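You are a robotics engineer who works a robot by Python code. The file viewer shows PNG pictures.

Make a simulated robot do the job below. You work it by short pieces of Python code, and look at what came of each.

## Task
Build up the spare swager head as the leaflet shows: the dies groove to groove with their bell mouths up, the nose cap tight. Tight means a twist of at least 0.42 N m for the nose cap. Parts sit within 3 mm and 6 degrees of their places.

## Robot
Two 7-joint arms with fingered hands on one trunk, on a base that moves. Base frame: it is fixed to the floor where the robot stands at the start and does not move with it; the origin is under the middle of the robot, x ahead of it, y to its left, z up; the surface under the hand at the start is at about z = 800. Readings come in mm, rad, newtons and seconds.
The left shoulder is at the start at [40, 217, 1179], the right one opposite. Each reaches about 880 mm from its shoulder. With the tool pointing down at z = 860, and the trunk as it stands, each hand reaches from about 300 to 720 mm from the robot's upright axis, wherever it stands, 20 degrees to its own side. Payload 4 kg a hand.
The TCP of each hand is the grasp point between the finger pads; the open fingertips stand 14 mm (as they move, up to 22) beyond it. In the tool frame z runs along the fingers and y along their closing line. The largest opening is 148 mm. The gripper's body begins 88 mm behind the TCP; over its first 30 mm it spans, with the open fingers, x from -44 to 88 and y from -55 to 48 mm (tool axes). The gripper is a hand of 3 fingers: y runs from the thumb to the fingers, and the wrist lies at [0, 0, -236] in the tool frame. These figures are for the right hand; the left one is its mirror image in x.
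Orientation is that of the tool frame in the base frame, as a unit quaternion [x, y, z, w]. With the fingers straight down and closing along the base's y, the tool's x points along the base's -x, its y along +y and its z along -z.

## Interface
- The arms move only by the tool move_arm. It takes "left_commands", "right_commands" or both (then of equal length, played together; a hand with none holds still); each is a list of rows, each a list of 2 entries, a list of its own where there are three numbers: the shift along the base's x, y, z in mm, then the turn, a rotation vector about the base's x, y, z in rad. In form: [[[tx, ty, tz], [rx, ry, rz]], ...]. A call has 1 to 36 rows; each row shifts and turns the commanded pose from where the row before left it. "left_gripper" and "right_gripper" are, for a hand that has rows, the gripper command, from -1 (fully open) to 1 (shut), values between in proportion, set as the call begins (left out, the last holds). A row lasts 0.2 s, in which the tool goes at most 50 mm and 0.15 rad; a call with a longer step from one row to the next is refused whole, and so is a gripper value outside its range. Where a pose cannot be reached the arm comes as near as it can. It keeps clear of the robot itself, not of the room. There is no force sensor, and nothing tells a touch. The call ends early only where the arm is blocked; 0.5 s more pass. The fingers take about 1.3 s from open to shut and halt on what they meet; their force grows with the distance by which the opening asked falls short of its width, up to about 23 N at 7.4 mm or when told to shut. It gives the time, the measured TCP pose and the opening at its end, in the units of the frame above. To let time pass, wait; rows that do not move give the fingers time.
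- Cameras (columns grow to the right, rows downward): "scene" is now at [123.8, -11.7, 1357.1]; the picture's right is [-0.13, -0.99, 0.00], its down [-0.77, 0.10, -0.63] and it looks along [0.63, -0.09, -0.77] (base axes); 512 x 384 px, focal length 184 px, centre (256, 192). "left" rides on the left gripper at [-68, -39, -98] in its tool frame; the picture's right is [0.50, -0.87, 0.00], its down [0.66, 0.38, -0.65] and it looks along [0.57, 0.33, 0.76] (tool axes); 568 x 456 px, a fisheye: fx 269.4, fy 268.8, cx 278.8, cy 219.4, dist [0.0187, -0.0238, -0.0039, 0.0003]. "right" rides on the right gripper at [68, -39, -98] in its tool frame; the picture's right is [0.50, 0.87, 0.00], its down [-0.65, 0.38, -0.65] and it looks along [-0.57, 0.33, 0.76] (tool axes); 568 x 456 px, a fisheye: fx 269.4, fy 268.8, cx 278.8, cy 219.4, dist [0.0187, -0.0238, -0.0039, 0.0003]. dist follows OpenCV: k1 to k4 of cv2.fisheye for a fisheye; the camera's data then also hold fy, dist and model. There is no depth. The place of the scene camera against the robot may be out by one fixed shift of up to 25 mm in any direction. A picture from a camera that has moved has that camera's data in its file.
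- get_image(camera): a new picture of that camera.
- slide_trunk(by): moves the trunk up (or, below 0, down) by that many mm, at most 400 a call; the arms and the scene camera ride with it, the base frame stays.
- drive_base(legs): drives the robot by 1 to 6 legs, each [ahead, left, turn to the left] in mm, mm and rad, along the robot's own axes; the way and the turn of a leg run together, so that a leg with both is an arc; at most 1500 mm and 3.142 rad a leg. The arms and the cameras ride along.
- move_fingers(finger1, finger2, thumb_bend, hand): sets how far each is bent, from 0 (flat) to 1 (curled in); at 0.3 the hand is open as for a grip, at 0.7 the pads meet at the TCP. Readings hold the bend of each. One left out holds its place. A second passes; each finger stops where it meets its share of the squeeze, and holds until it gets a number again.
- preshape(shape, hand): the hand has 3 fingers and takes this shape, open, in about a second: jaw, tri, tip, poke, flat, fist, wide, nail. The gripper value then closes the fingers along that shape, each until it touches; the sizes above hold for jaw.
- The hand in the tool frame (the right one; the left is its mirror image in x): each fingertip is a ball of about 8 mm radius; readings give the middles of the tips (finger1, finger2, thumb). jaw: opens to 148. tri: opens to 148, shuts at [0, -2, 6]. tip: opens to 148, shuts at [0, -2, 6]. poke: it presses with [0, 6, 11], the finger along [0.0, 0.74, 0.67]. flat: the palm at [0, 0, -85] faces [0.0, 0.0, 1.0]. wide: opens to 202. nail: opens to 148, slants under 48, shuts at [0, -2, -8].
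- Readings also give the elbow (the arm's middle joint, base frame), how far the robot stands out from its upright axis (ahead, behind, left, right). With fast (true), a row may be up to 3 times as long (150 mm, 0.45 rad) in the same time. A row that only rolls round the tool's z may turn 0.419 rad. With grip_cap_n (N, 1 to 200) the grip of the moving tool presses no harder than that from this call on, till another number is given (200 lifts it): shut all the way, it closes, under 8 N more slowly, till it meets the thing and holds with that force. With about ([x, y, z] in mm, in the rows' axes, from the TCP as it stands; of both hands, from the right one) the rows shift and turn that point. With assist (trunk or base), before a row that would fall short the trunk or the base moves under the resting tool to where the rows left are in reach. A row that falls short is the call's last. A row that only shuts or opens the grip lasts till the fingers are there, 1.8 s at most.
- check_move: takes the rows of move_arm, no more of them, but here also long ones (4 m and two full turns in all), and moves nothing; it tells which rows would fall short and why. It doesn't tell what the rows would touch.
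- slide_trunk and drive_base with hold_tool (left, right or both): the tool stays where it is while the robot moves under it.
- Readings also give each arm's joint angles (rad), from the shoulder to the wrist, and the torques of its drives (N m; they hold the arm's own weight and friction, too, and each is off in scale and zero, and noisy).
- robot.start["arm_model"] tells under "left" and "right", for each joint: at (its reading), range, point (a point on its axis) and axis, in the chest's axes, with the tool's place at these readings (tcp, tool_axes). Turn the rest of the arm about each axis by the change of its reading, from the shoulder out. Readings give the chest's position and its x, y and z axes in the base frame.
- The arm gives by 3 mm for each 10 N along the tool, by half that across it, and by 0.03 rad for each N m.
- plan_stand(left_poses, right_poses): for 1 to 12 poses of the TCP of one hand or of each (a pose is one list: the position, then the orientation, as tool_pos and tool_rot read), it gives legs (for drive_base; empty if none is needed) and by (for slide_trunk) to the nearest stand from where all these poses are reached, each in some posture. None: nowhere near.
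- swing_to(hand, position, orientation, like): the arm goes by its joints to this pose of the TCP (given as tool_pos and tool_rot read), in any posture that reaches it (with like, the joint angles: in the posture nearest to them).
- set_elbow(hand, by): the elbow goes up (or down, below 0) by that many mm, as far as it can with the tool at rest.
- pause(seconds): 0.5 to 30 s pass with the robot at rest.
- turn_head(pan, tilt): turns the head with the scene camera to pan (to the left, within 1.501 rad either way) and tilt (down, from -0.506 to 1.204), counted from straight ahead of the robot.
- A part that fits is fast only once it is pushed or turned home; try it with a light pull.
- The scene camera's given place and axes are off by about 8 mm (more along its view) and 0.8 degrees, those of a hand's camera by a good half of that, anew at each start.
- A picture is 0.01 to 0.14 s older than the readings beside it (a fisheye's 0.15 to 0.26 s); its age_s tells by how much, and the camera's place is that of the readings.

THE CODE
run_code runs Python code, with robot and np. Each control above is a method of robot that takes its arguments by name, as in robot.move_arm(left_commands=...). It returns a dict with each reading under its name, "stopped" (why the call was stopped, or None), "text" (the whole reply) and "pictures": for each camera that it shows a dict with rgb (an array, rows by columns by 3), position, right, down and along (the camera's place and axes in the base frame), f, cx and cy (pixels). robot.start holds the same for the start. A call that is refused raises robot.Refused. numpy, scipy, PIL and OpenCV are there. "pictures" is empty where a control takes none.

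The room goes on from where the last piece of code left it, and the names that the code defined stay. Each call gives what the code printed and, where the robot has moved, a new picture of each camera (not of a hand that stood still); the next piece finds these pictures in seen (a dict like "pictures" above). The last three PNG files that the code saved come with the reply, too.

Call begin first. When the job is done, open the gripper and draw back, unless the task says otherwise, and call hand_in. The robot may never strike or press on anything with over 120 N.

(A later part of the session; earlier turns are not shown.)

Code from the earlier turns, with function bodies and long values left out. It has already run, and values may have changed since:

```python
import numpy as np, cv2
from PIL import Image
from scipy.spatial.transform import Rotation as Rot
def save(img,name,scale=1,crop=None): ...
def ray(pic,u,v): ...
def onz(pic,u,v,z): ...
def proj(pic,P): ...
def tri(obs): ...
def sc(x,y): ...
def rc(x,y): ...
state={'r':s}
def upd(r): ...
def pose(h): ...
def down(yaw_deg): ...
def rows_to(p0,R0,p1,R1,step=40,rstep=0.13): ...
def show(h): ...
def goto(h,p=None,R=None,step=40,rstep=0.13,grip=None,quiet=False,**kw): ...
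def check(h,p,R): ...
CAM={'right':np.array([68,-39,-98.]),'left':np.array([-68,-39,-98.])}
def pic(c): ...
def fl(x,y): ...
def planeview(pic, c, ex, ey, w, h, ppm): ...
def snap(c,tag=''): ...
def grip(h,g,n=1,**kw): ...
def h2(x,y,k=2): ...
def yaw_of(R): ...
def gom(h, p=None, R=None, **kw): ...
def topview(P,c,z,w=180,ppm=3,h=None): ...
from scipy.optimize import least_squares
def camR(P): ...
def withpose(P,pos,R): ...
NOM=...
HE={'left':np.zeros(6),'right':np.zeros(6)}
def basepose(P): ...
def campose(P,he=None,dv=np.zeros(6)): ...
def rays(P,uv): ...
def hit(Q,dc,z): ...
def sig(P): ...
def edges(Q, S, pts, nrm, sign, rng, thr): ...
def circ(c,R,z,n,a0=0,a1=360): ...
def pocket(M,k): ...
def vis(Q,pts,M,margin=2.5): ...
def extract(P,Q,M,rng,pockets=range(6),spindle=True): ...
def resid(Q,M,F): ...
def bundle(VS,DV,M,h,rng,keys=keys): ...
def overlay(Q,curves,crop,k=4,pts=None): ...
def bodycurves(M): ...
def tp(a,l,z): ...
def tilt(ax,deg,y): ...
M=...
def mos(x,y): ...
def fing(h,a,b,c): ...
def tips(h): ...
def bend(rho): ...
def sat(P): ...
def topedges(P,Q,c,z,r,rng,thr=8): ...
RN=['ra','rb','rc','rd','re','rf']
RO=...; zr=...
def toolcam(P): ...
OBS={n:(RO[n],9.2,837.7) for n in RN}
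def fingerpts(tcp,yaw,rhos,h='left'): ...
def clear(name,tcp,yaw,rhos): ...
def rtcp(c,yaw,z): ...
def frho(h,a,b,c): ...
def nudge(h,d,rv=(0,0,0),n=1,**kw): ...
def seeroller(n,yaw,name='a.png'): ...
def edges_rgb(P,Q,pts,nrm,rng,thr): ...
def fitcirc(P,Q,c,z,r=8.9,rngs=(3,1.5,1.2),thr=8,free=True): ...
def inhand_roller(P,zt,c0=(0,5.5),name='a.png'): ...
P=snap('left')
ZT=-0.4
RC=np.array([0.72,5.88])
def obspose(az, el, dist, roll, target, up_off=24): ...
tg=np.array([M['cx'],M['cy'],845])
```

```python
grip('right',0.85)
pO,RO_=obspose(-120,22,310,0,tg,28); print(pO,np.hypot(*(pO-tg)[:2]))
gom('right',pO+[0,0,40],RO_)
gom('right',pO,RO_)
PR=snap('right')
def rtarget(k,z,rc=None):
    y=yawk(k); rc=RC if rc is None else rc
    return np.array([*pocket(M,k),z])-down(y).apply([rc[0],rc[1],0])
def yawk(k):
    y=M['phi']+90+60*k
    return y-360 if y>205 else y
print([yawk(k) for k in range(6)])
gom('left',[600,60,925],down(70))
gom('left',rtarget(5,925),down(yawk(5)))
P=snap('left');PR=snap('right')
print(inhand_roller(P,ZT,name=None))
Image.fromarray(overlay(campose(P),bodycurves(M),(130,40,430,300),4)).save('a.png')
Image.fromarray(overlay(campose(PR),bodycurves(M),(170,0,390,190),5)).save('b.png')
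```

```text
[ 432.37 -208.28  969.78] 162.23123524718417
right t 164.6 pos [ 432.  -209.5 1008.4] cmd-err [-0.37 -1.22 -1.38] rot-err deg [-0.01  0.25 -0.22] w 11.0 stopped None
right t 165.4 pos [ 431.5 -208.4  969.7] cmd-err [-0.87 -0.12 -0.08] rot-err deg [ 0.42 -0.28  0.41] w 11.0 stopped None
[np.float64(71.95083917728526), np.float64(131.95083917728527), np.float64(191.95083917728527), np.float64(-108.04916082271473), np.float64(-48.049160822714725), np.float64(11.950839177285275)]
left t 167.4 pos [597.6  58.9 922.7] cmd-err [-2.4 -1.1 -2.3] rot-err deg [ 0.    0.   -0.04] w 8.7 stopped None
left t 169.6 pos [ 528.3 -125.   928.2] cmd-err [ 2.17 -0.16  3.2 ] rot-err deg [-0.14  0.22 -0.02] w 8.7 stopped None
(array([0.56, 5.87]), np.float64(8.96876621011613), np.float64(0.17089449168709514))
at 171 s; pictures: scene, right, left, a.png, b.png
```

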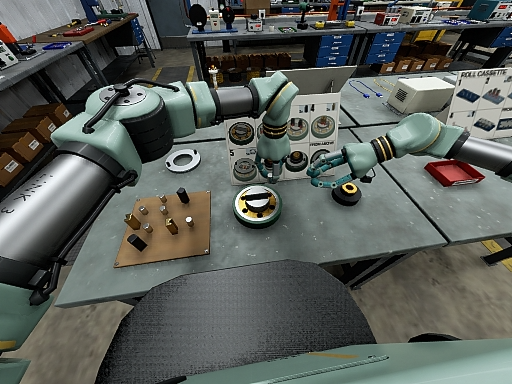

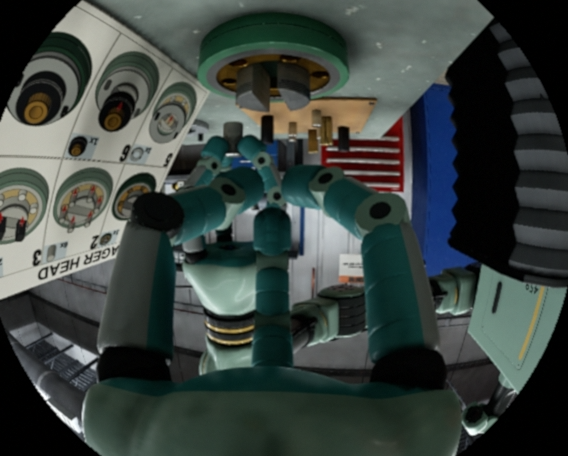

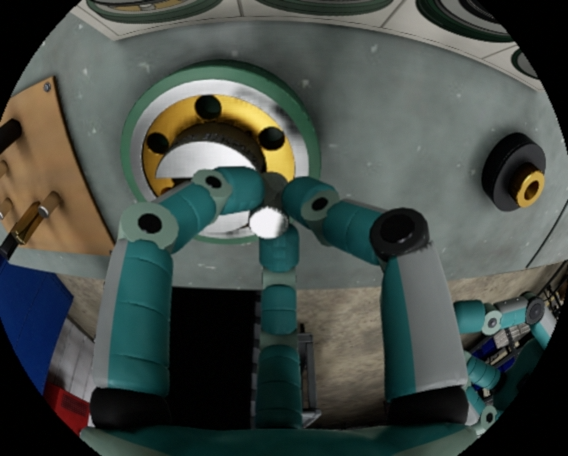

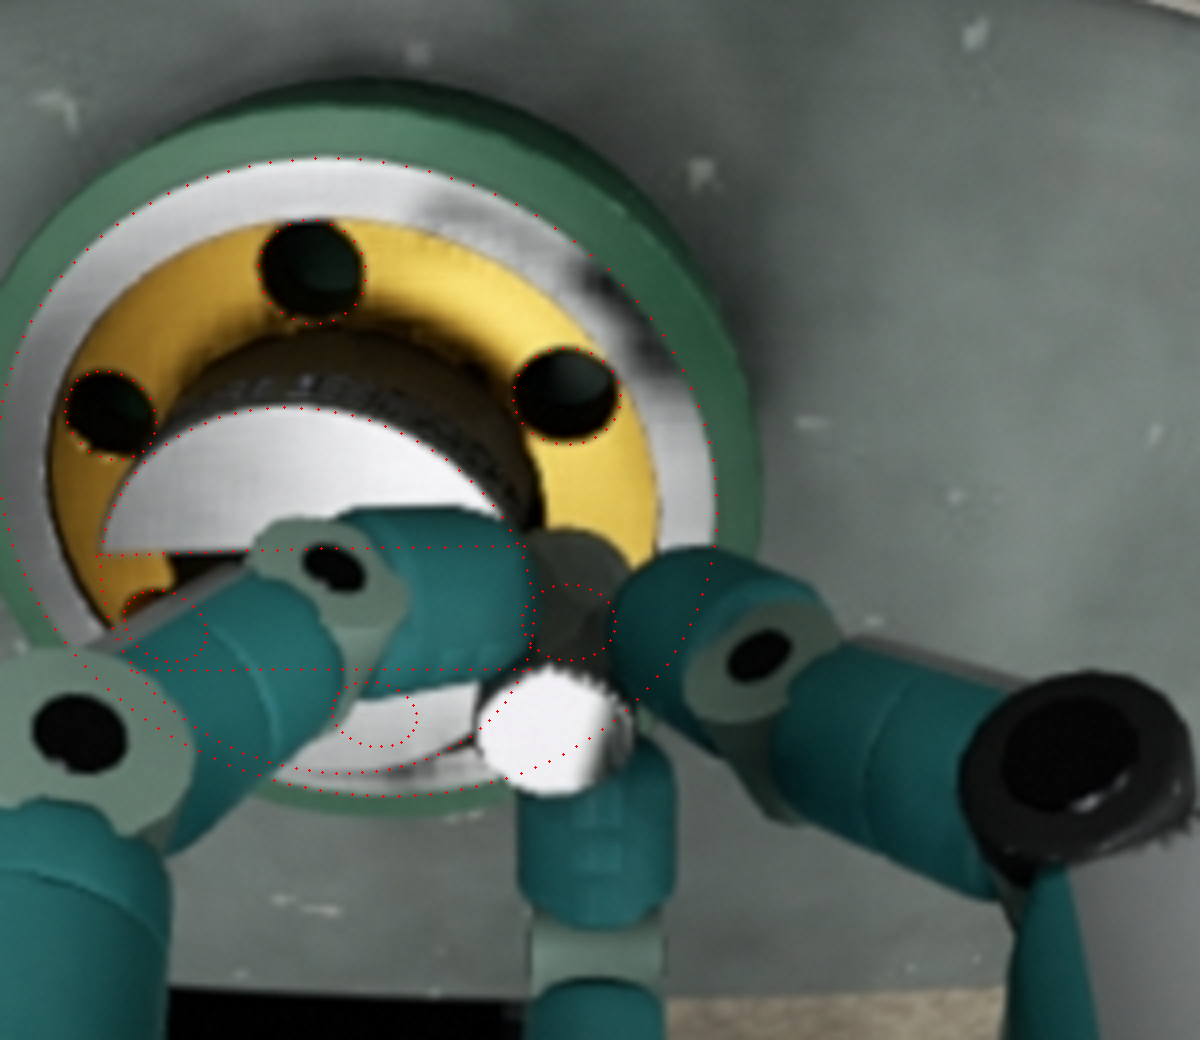

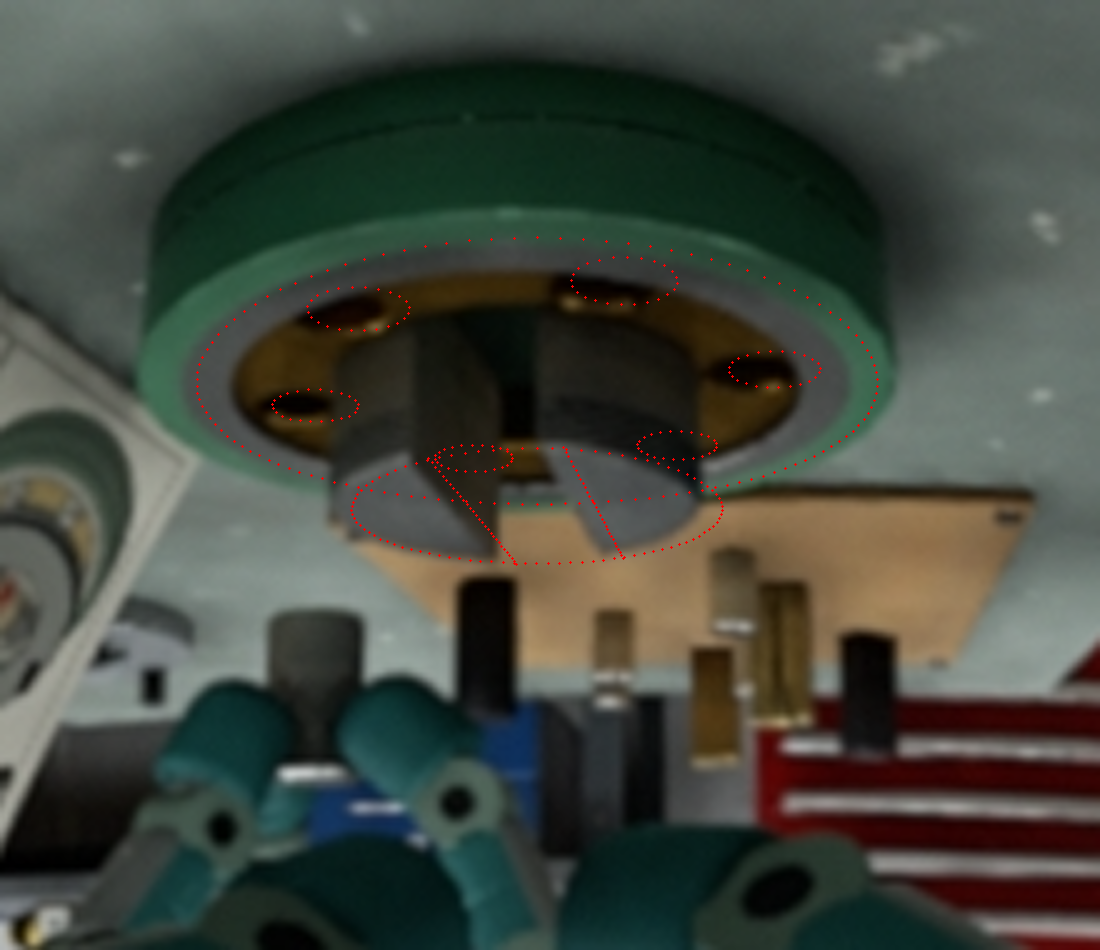

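```python
def fingermask(P):
    if 'fm' not in P:
        a=cv2.GaussianBlur(P['rgb'],(0,0),1.0).astype(float); r,g,b=a[...,0],a[...,1],a[...,2]
        m=((b>r*1.45+6)&(b>g*0.86)).astype(np.uint8)
        P['fm']=cv2.dilate(m,np.ones((7,7),np.uint8))
    return P['fm']
FILLED=set()
def extract2(P,Q,rng,thr=1.0,spindle=True):
    S=sig(P); c=(M['cx'],M['cy']); out=[]
    p,n=circ(c,M['R2'],M['z'],160); v=vis(Q,p,M,4); U,_=edges(Q,S['R'],p[v],n[v],-1,rng,10*thr); out.append(('R2',0,U))
    for k in range(6):
        if k in FILLED: continue
        p,n=circ(pocket(M,k),M['rp'],M['zc'],36); v=vis(Q,p,M,4)&(abs(np.hypot(*(p[:,:2]-c).T)-M['Rp'])<6.5)
        if v.sum()>2: U,_=edges(Q,S['R'],p[v],n[v],1,min(rng,4),12*thr); out.append(('P',k,U))
    if spindle:
        a=np.radians(M['psi']); u=np.array([np.cos(a),np.sin(a),0]); vv=np.array([-u[1],u[0],0])
        for sg in (1,-1):
            t=np.linspace(-34,34,30); p=np.array([*c,M['zs']])+sg*M['w']*u+t[:,None]*vv
            U,_=edges(Q,S['B'],p,np.tile(sg*u,(30,1)),1,rng,12*thr); out.append(('W',sg,U))
        p,n=circ(c,M['Rs'],M['zs'],90); v=abs((p-[*c,0])@u)>M['w']+4
        U,_=edges(Q,S['B'],p[v],n[v],-1,rng,12*thr); out.append(('S',0,U))
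    fm=fingermask(P); res=[]
    for t,k,U in out:
        if len(U):
            U=U[fm[np.round(U[:,1]).astype(int),np.round(U[:,0]).astype(int)]==0]
            if len(U): res.append((t,k,U,rays(P,U)))
    return res
def locate(P,rngs=(3,1.8,1.2),sp=0.8,sr=0.1,thr=1.0,dv=None,spindle=True):
    dv=np.zeros(6) if dv is None else dv
    for rng in rngs:
        F=extract2(P,campose(P,None,dv),rng,thr,spindle)
        def f(x):
            r=resid(campose(P,None,x),M,F)/0.4; r=np.sign(r)*np.sqrt(0.3*np.log1p(r**2/0.3))
            return np.r_[r,x[:3]/sp,x[3:]/sr]
        so=least_squares(f,dv); dv=so.x
    r=resid(campose(P,None,dv),M,F)
    P['dv']=dv;P['F']=F;P['Q']=campose(P,None,dv); p,R=P['bp']
    P['true']=(p+dv[:3],Rot.from_rotvec(np.radians(dv[3:]))*R); P['fit']=(len(r),int((abs(r)<0.3).sum()))
    return P['true']
print(locate(P)[0],P['dv'],P['fit'])
print(locate(PR,(8,6,4,3,2),sp=4,sr=0.5,thr=0.15)[0],PR['dv'],PR['fit'])
Image.fromarray(overlay(PR['Q'],bodycurves(M),(170,0,390,190),5,np.vstack([f[2] for f in PR['F']]))[::-1,::-1]).save('b.png')
RQ=PR['Q']
k=5; y=yawk(k)
def pocketerr(P,k,rc,zb):
    p,R=P['true']; b=p+R.apply([rc[0],rc[1],zb]); return pocket(M,k)-b[:2],b
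err,b=pocketerr(P,k,RC,ZT+31); print(err,b)
nudge('left',[*err,870-b[2]],n=3)
P=snap('left'); locate(P); print(P['dv'],P['fit']); err,b=pocketerr(P,k,RC,ZT+31); print(err,b)
def rollercurves(P,rc,zt):
    p,R=P['true']; return [p+R.apply(circ(rc,9,z,30)[0]) for z in (zt,zt+31)]
Image.fromarray(overlay(P['Q'],bodycurves(M)+rollercurves(P,RC,ZT),(130,40,430,300),4,np.vstack([f[2] for f in P['F']]))).save('a.png')
PR=snap('right'); RQ['rgb']=PR['rgb']
Image.fromarray(overlay(RQ,bodycurves(M)+rollercurves(P,RC,ZT),(180,30,320,150),8)[::-1,::-1]).save('c.png')
```

```text
[ 526.95 -126.2   927.53] [-0.04 -0.37  0.97 -0.04 -0.01 -0.02] (192, 162)
[ 427.4  -204.54  969.65] [-3.58  4.31  0.31 -0.76 -0.54  0.24] (251, 78)
[-0.71  1.48] [ 524.91 -120.72  896.91]
[-0.33 -0.74  0.37 -0.02  0.01  0.01] (155, 132)
[ 0.24 -1.04] [ 523.97 -118.2   869.87]
at 173 s; pictures: scene, left, b.png, a.png, c.png
```

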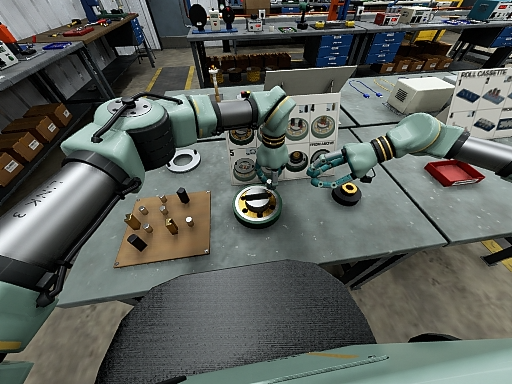

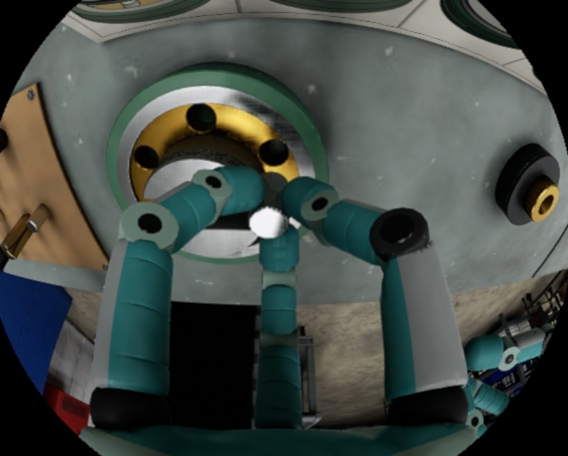

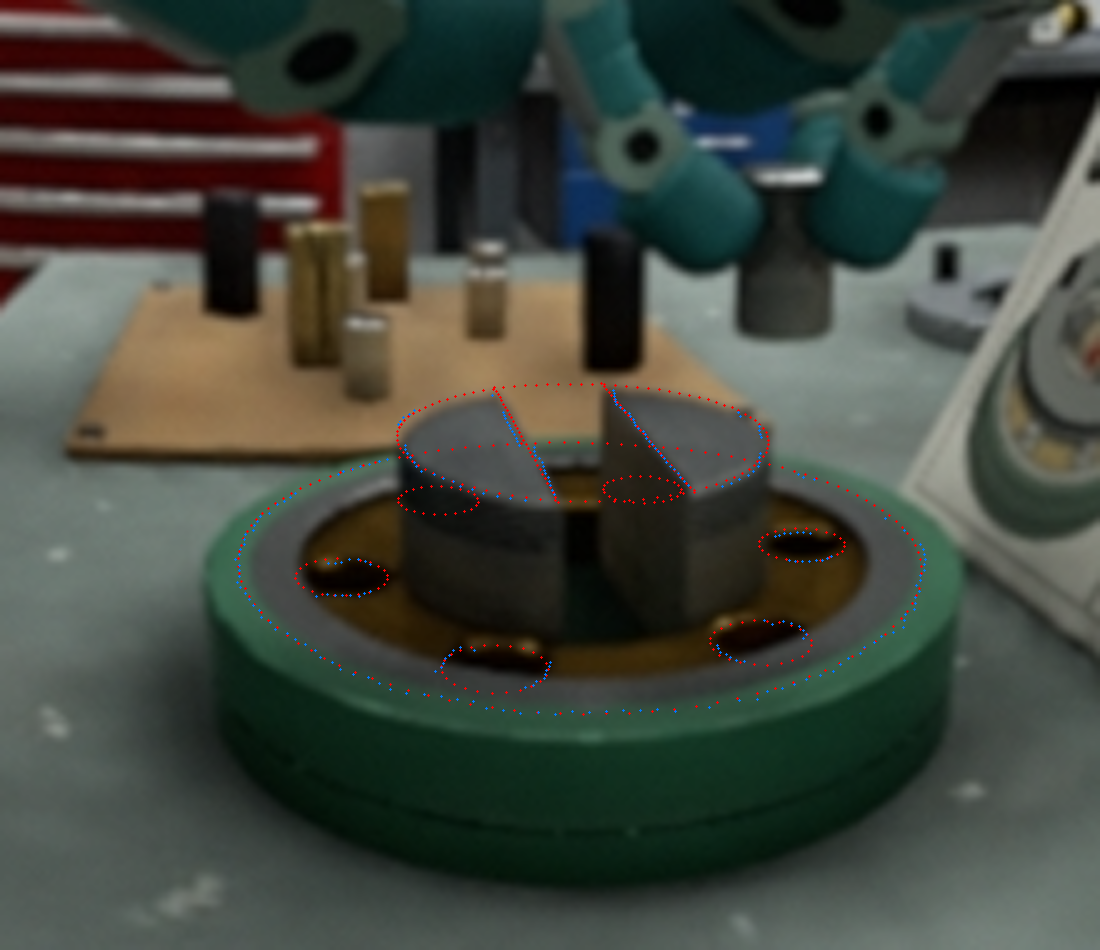

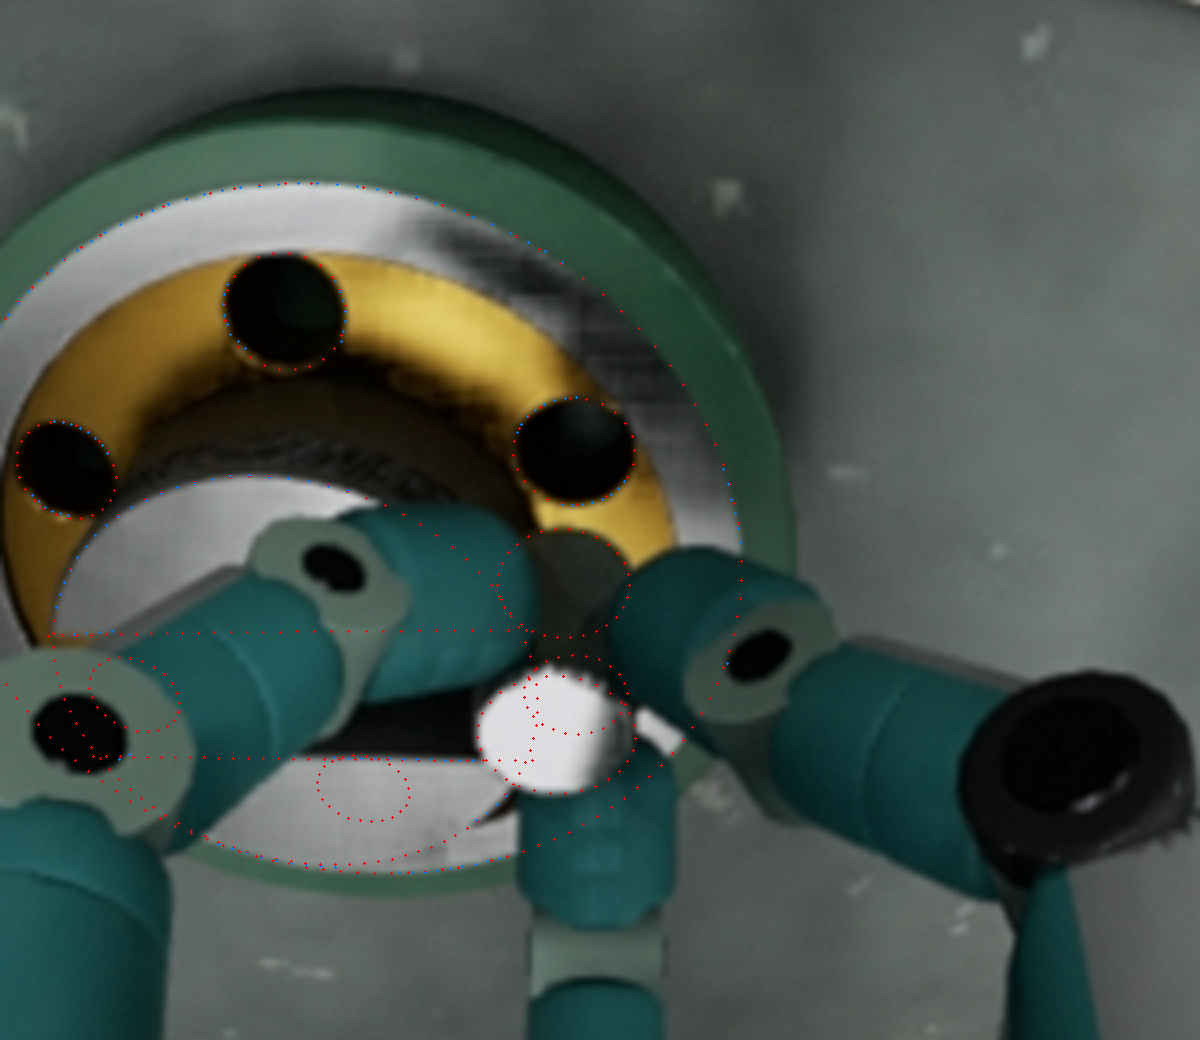

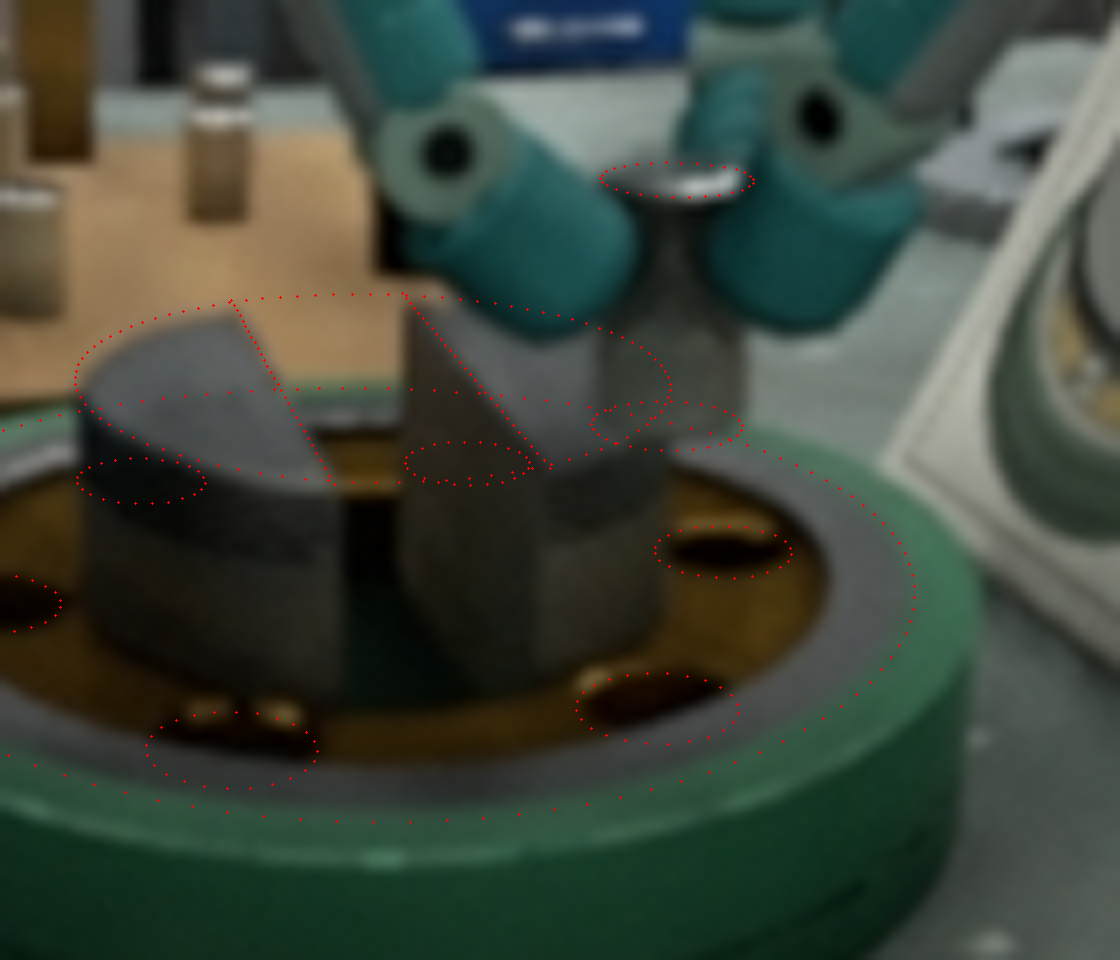

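```python
def look_roller(k,rc,zt,right=True):
    P=snap('left'); locate(P); err,b=pocketerr(P,k,rc,zt+31)
    c,r_,med=inhand_roller(P,zt,rc,name=None)
    print('bottom',b,'to go',err,'in hand',c,'fit',P['fit'],'tilt',np.degrees(P['true'][1].apply([0,0,1])[:2]))
    a=overlay(P['Q'],bodycurves(M)+rollercurves(P,rc,zt),(215,140,335,260),6)
    if right:
        PR=snap('right'); RQ['rgb']=PR['rgb']; u,v=proj(RQ,[*pocket(M,k),845]).round().astype(int)
        a=np.hstack([a,overlay(RQ,bodycurves(M)+rollercurves(P,rc,zt),(u-40,v-40,u+40,v+40),9)[::-1,::-1]])
    Image.fromarray(a).save('a.png')
    return err,b,P
nudge('left',[*err,-15],rv=[0,0,np.radians(-3)],n=2)
err,b,P=look_roller(5,RC,ZT)
nudge('left',[*err,836.5-b[2]],n=3)
err,b,P=look_roller(5,RC,ZT)
```

```text
bottom [ 526.12 -118.95  854.25] to go [-1.91 -0.29] in hand [0.68 5.83] fit (156, 109) tilt [-0.3  -0.06]
bottom [ 522.38 -118.45  837.99] to go [ 1.82 -0.79] in hand [0.49 5.76] fit (151, 105) tilt [-0.34 -0.05]
at 177 s; pictures: scene, left, a.png
```

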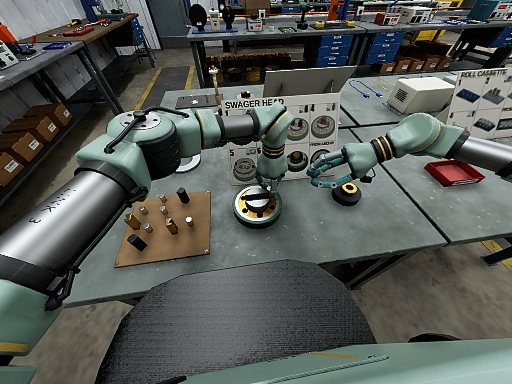

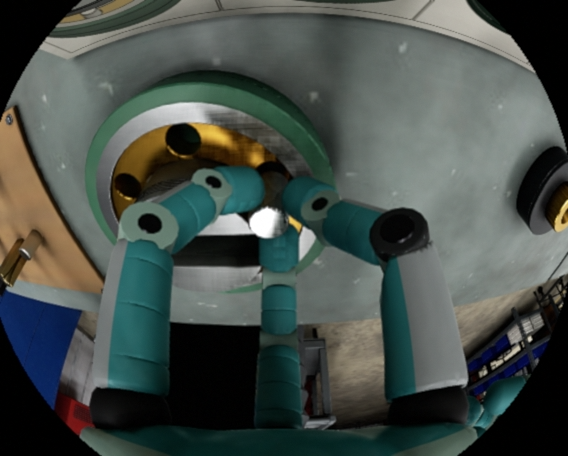

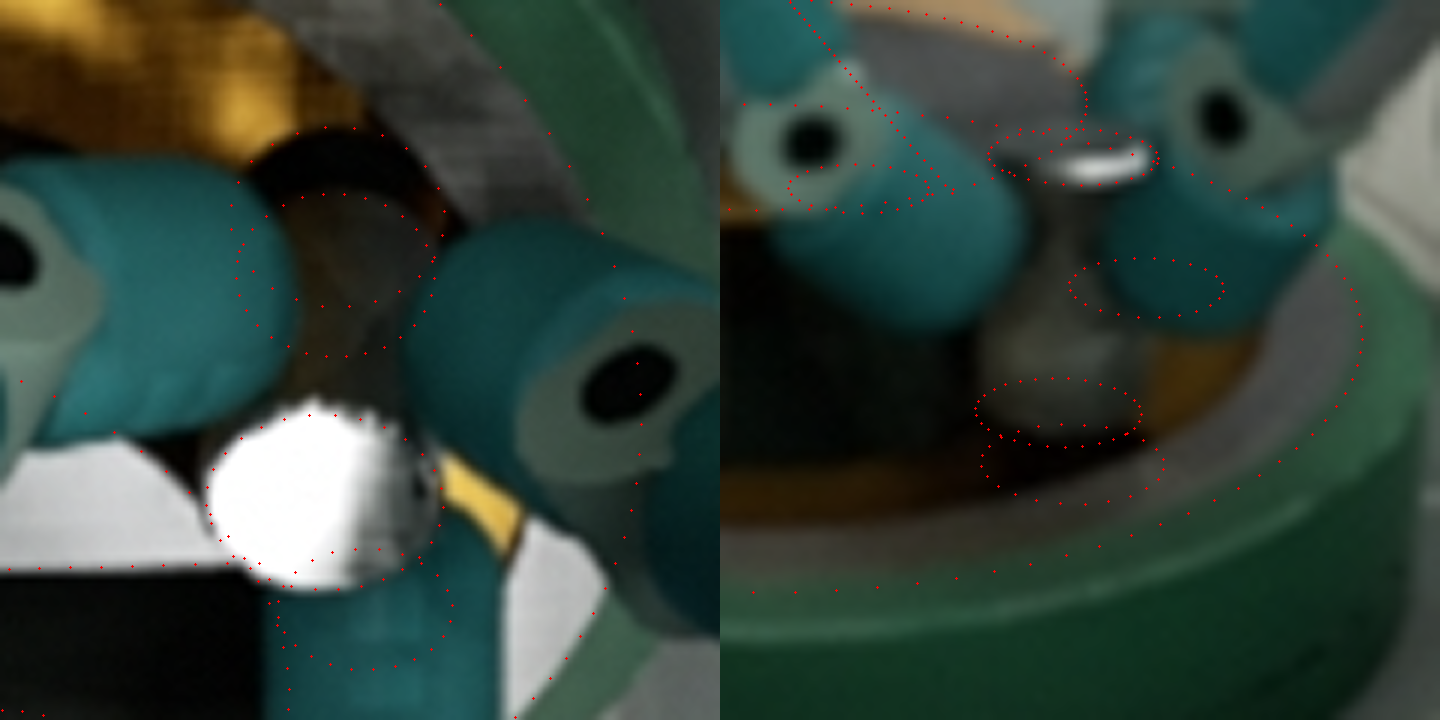

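```python
for i in range(4):
    if np.hypot(*err)<0.35: break
    d=np.array([*err*0.85,0 if b[2]<837 else -1.5]); b0=b
    nudge('left',d)
    err,b,P=look_roller(5,RC,ZT,right=True)
    print('  asked',d,'got',b-b0,'read',P['bp'][0]-P['true'][0],state['r']['chest position'])
```

```text
bottom [ 524.68 -119.33  835.78] to go [-0.48  0.08] in hand [0.57 6.21] fit (140, 104) tilt [-0.38 -0.1 ]
  asked [ 1.55 -0.67 -1.5 ] got [ 2.3  -0.87 -2.21] read [-0.35 -0.05 -0.52] [72.3, 155.1, 1177.7]
bottom [ 523.75 -119.23  836.13] to go [ 0.46 -0.01] in hand [0.55 6.24] fit (140, 98) tilt [-0.39 -0.11]
  asked [-0.41  0.07  0.  ] got [-0.94  0.09  0.35] read [-0.87  0.52 -0.42] [72.3, 155.1, 1177.7]
bottom [ 523.45 -119.13  835.4 ] to go [ 0.76 -0.11] in hand [0.53 6.15] fit (142, 107) tilt [-0.37 -0.08]
  asked [ 0.39 -0.01  0.  ] got [-0.3   0.1  -0.73] read [-0.12  0.78 -1.2 ] [72.3, 155.1, 1177.7]
bottom [ 524.26 -119.32  834.62] to go [-0.05  0.08] in hand [0.52 6.19] fit (139, 101) tilt [-0.3 -0.1]
  asked [ 0.64 -0.1   0.  ] got [ 0.81 -0.19 -0.78] read [ 0.48 -0.21 -0.52] [72.3, 155.1, 1177.7]
at 183 s; pictures: scene, left, a.png
```

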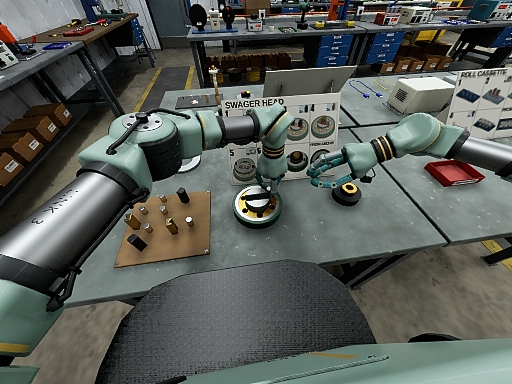

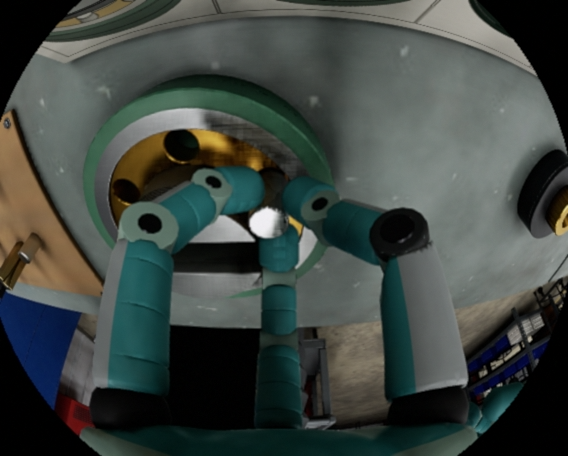

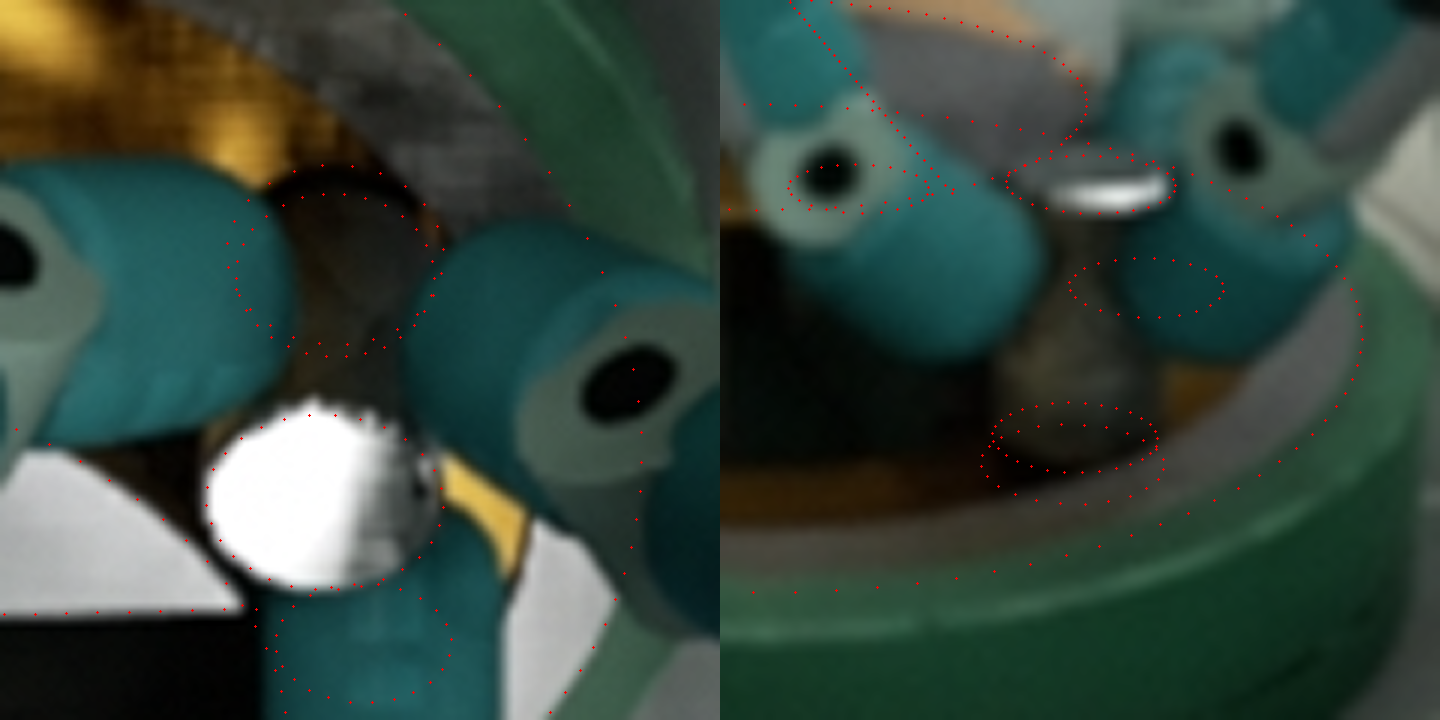

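```python
nudge('left',[-0.2,0.1,-5],n=3)
err,b,P=look_roller(5,RC,ZT)
c,_,_=inhand_roller(P,ZT,RC,name=None)
if np.hypot(*(c-RC))<0.8:
    nudge('left',[*err*0.7,824-b[2]],n=3)
    err,b,P=look_roller(5,RC,ZT)
```

```text
bottom [ 524.98 -119.77  830.56] to go [-0.78  0.53] in hand [0.96 6.02] fit (140, 110) tilt [-0.42 -0.1 ]
bottom [ 524.17 -119.26  823.23] to go [0.03 0.02] in hand [0.88 6.38] fit (142, 102) tilt [-0.32 -0.11]
at 187 s; pictures: scene, left, a.png
```

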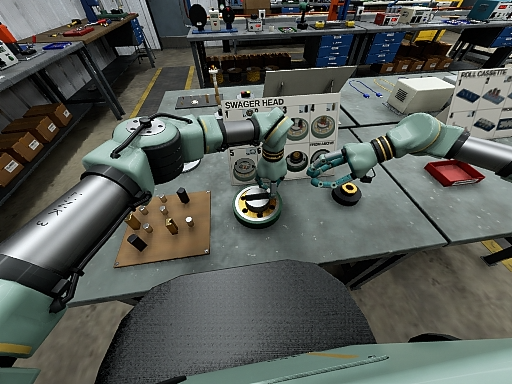

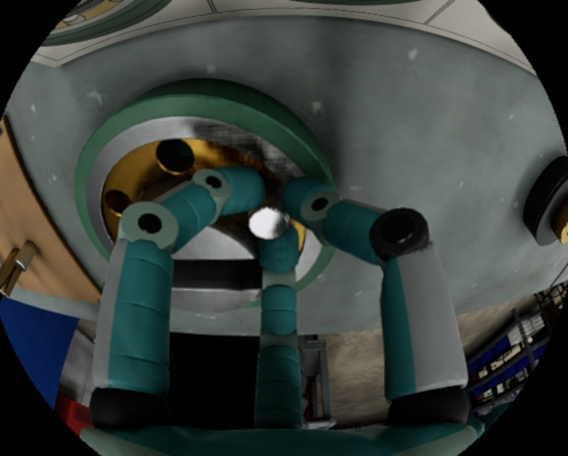

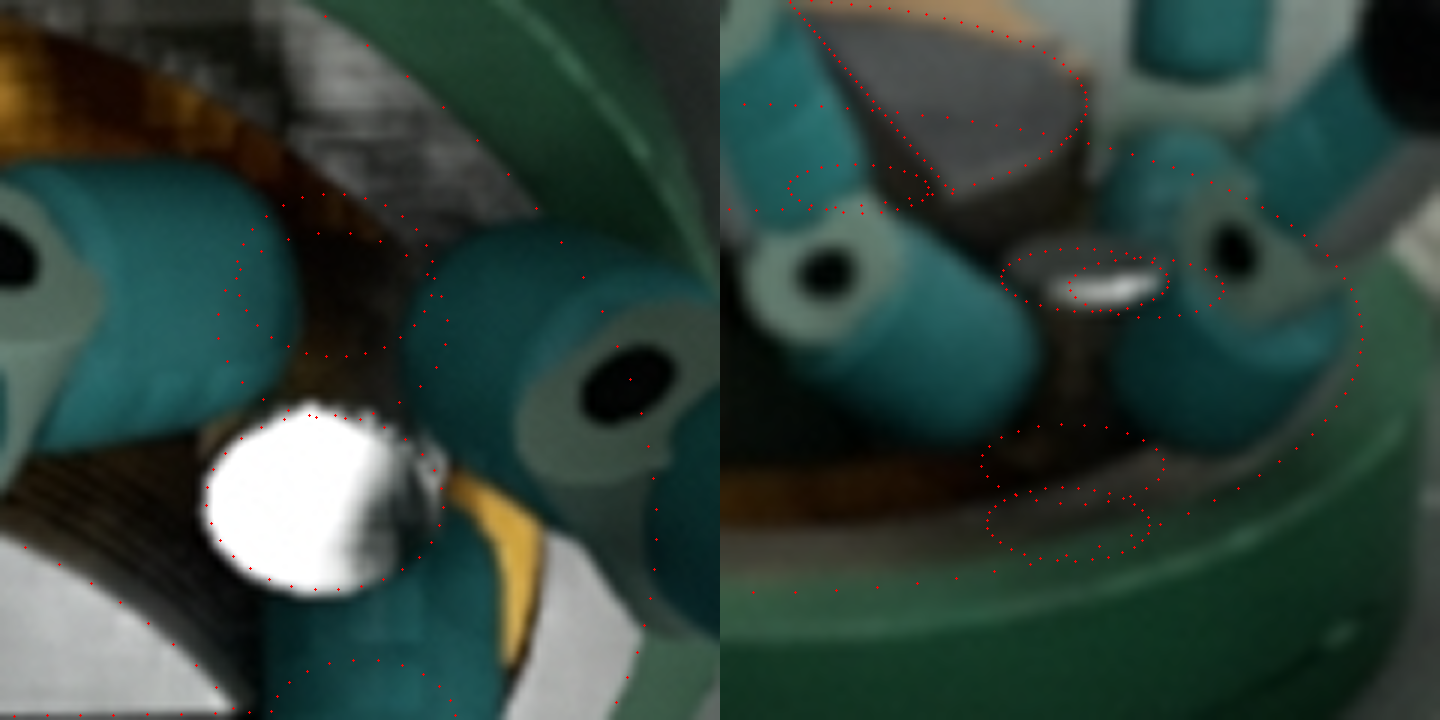

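```python
frho('left',22.5,22.5,15)
P=snap('left'); a=P['rgb'].copy()
nudge('left',[0,0,25],n=3); nudge('left',[0,0,45],n=2)
P=snap('left'); FILLED.add(5); locate(P); PR=snap('right'); RQ['rgb']=PR['rgb']
save(a,'b.png',5,(190,130,360,280))
Image.fromarray(overlay(RQ,[circ(pocket(M,5),9,z,30)[0] for z in (835,840,845)],(190,10,360,130),7)[::-1,::-1]).save('a.png')
```

```text
at 192 s; pictures: scene, left, b.png, a.png
```

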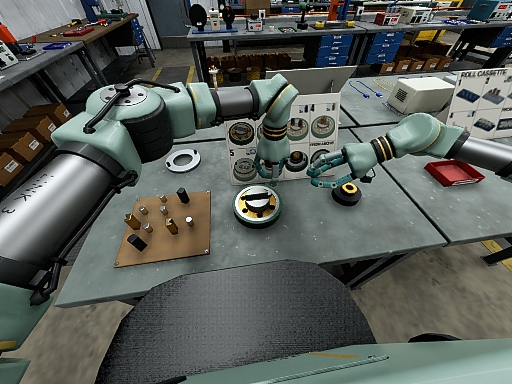

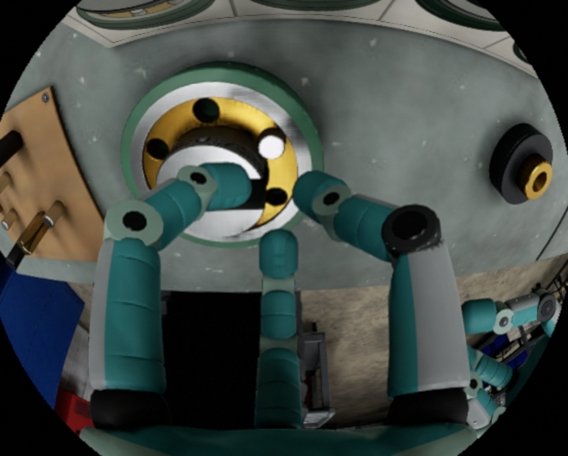

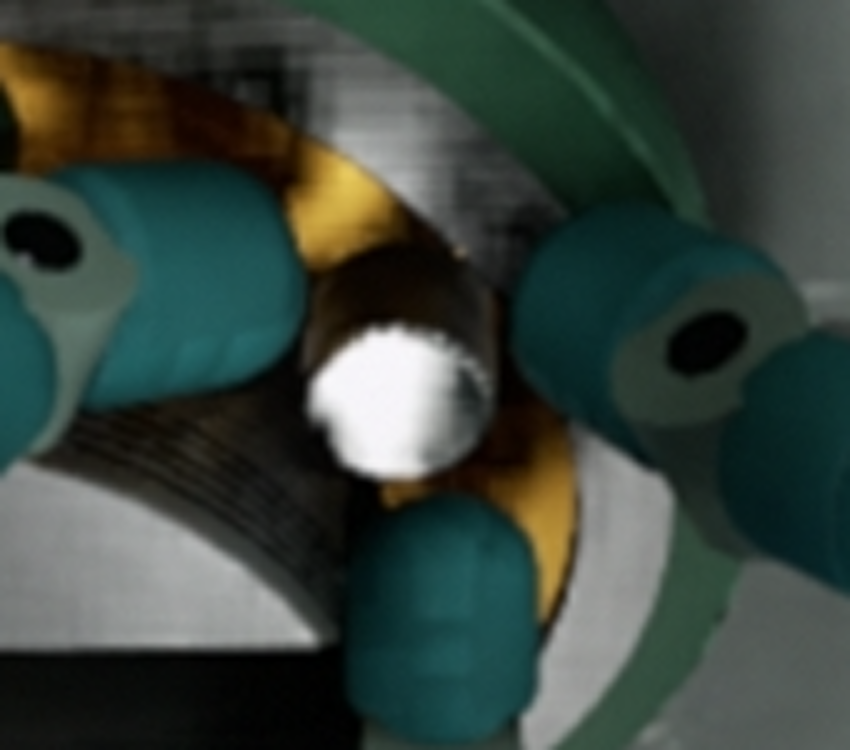

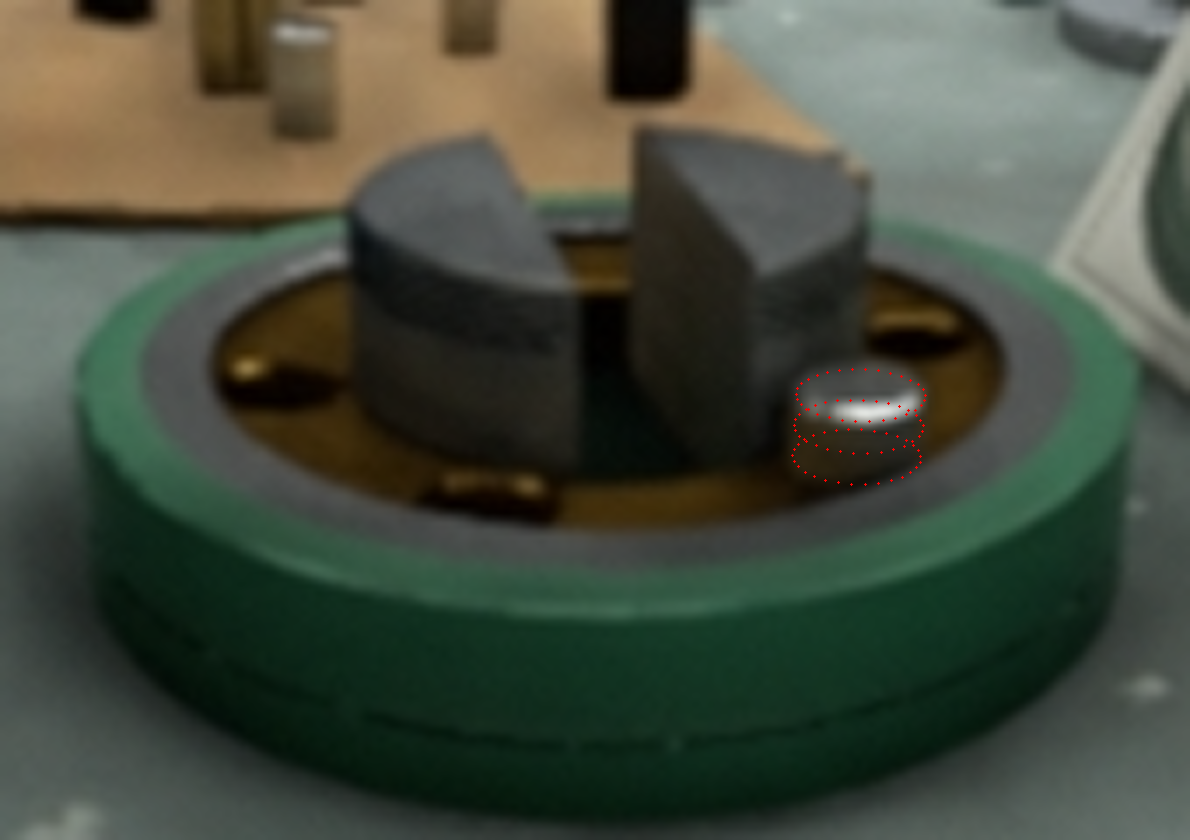

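```python
del OBS['re']; RN.remove('re')
pO,RO_=obspose(-120,22,380,0,tg,28)
gom('right',pO,RO_)
PR=snap('right'); HE['right']=np.zeros(6)
dv0=np.array([-3.58,4.31,0.31,-0.76,-0.54,0.24])
locate(PR,(6,4,3,2),sp=4,sr=0.5,thr=0.15,dv=dv0); print(PR['dv'],PR['fit']); RQ=PR['Q']
OFFV=np.array([0.4,7.3])
def rtcp(c,yaw,z): return np.array([*c,z])-down(yaw).apply([*OFFV,0])
def yawpath(h,p,y1,y0,step=40):
    # go to p while turning from yaw y0 to y1 (degrees, not the shortest way)
    p0,R0_=pose(h); n=int(max(1,np.ceil(abs(y1-y0)/120)))
    for i in range(1,n+1):
        gom(h,p0+(np.asarray(p)-p0)*i/n,down(y0+(y1-y0)*i/n),quiet=True,step=step)
        assert not state['r']['stopped'],state['r']['stopped']
YAW={'left':9}
def travel(p,y,h='left'):
    yawpath(h,p,y,YAW[h]); YAW[h]=y
def pick_roller(n,y):
    assert pose('left')[0][2]>915
    print('clear',clear(n,rtcp(RO[n],y,838),y,(26,26,16)))
    travel(rtcp(RO[n],y,925),y); frho('left',26,26,16)
    gom('left',rtcp(RO[n],y,890),down(y),step=15,quiet=True)
    err,p,P=seeroller(n,y,None); assert np.hypot(*err)<5 and abs(fitcirc.r-9)<0.5
    nudge('left',[*err,858-p[2]],n=3)
    err,p,P=seeroller(n,y,None); assert np.hypot(*err)<4 and abs(fitcirc.r-9)<0.5
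    nudge('left',[*err,838-p[2]],n=3)
    for i in range(5):
        err,p,P=seeroller(n,y,None)
        if np.hypot(*err)<0.6 and abs(p[2]-837.8)<1.2: break
        nudge('left',[*err*0.85,(837.8-p[2])*0.6])
    frho('left',20.5,20.5,11.5); frho('left',17.2,17.2,7.6)
    P=snap('left'); zt=0.5*(P['bp'][0][2]+p[2])-zr; c0,_,_=inhand_roller(P,zt,OFFV,name=None)
    nudge('left',[0,0,15],n=3); nudge('left',[0,0,75],n=4)
    P=snap('left'); c,r_,med=inhand_roller(P,zt,c0,name='b.png'); print('zt',zt,'in hand',c0,c,r_,tips('left').ravel())
    assert np.hypot(*(c-c0))<0.8
    del OBS[n]; RN.remove(n)
    return c,zt
RC,ZT=pick_roller('rf',115)
```

```text
right t 192.8 pos [ 401.2 -264.7  997.4] cmd-err [ 1.28 -0.21  1.39] rot-err deg [-0.03 -0.15 -0.25] w 11.0 stopped None
[-4.98  6.44  0.8  -0.71 -0.1  -0.18] (244, 58)
clear 10.368085141683501
tcp [554.48 163.52 887.03] roller [547.46 158.3 ] vs survey [-0.5  -0.31] 48 0.15 to go [-0.57 -1.77] rot err [ 0.32  0.02 -0.01]
tcp [553.38 159.48 857.52] roller [547.1  156.95] vs survey [-0.87 -1.66] 48 0.12 to go [0.16 0.91] rot err [0.34 0.02 0.01]
tcp [553.22 159.63 838.17] roller [547.26 156.87] vs survey [-0.7  -1.74] 48 0.12 to go [0.48 0.69] rot err [ 0.33 -0.08  0.01]
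tcp [553.52 159.93 837.97] roller [547.06 156.78] vs survey [-0.9  -1.82] 48 0.13 to go [-0.01  0.3 ] rot err [ 0.33 -0.08  0.01]
Traceback (most recent call last):
  File "code39", line 39, in <module>
    RC,ZT=pick_roller('rf',115)
          ~~~~~~~~~~~^^^^^^^^^^
  File "code39", line 33, in pick_roller
    P=snap('left'); zt=0.5*(P['bp'][0][2]+p[2])-zr; c0,_,_=inhand_roller(P,zt,OFFV,name=None)
                            ~^^^^^^
KeyError: 'bp'
at 207 s; pictures: scene, right, left
```

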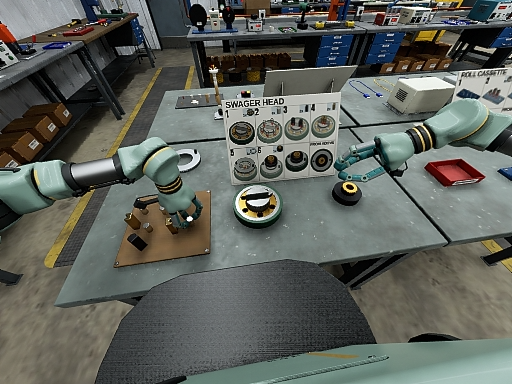

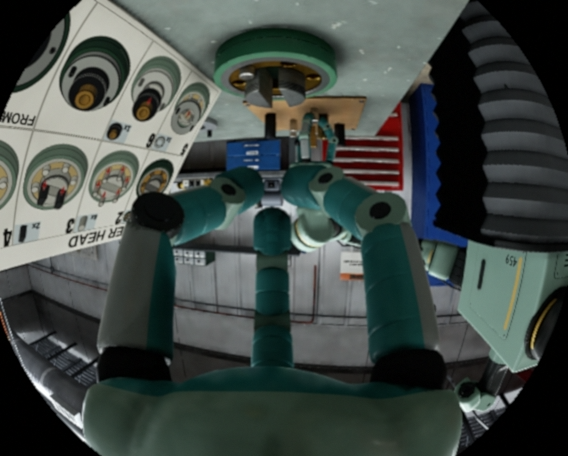

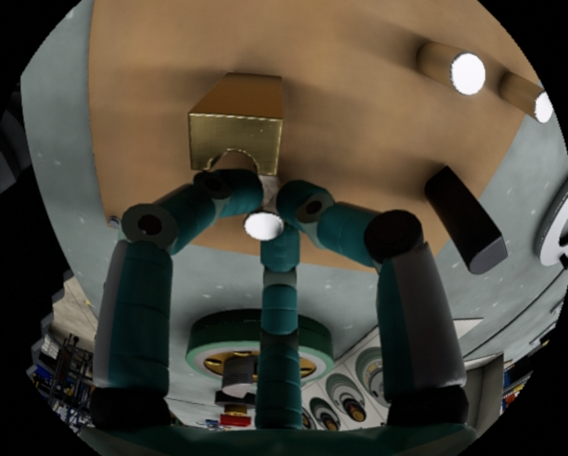

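```python
_snap=snap
def snap(c,tag=''):
    P=_snap(c,tag)
    if c!='scene': P['bp']=basepose(P)
    return P
def lift_roller(n,zprev):
    P=snap('left'); zt=0.5*(P['bp'][0][2]+zprev)-zr; c0,_,_=inhand_roller(P,zt,OFFV,name=None)
    nudge('left',[0,0,15],n=3); nudge('left',[0,0,75],n=4)
    P=snap('left'); c,r_,med=inhand_roller(P,zt,c0,name='b.png'); print('zt',zt,'in hand',c0,c,r_,tips('left').ravel())
    assert np.hypot(*(c-c0))<0.8
    del OBS[n]; RN.remove(n)
    return c,zt
RC,ZT=lift_roller('rf',837.97)
Image.fromarray(overlay(RQ,bodycurves(M),(200,20,350,130),7)[::-1,::-1]).save('a.png')
```

```text
zt 0.3073281681300841 in hand [1.42 8.99] [1.18 9.03] 8.705080792687927 [-14.9   8.5   6.2  16.    8.2   6.    0.5  -6.9   4.9]
at 210 s; pictures: scene, left, b.png, a.png
```

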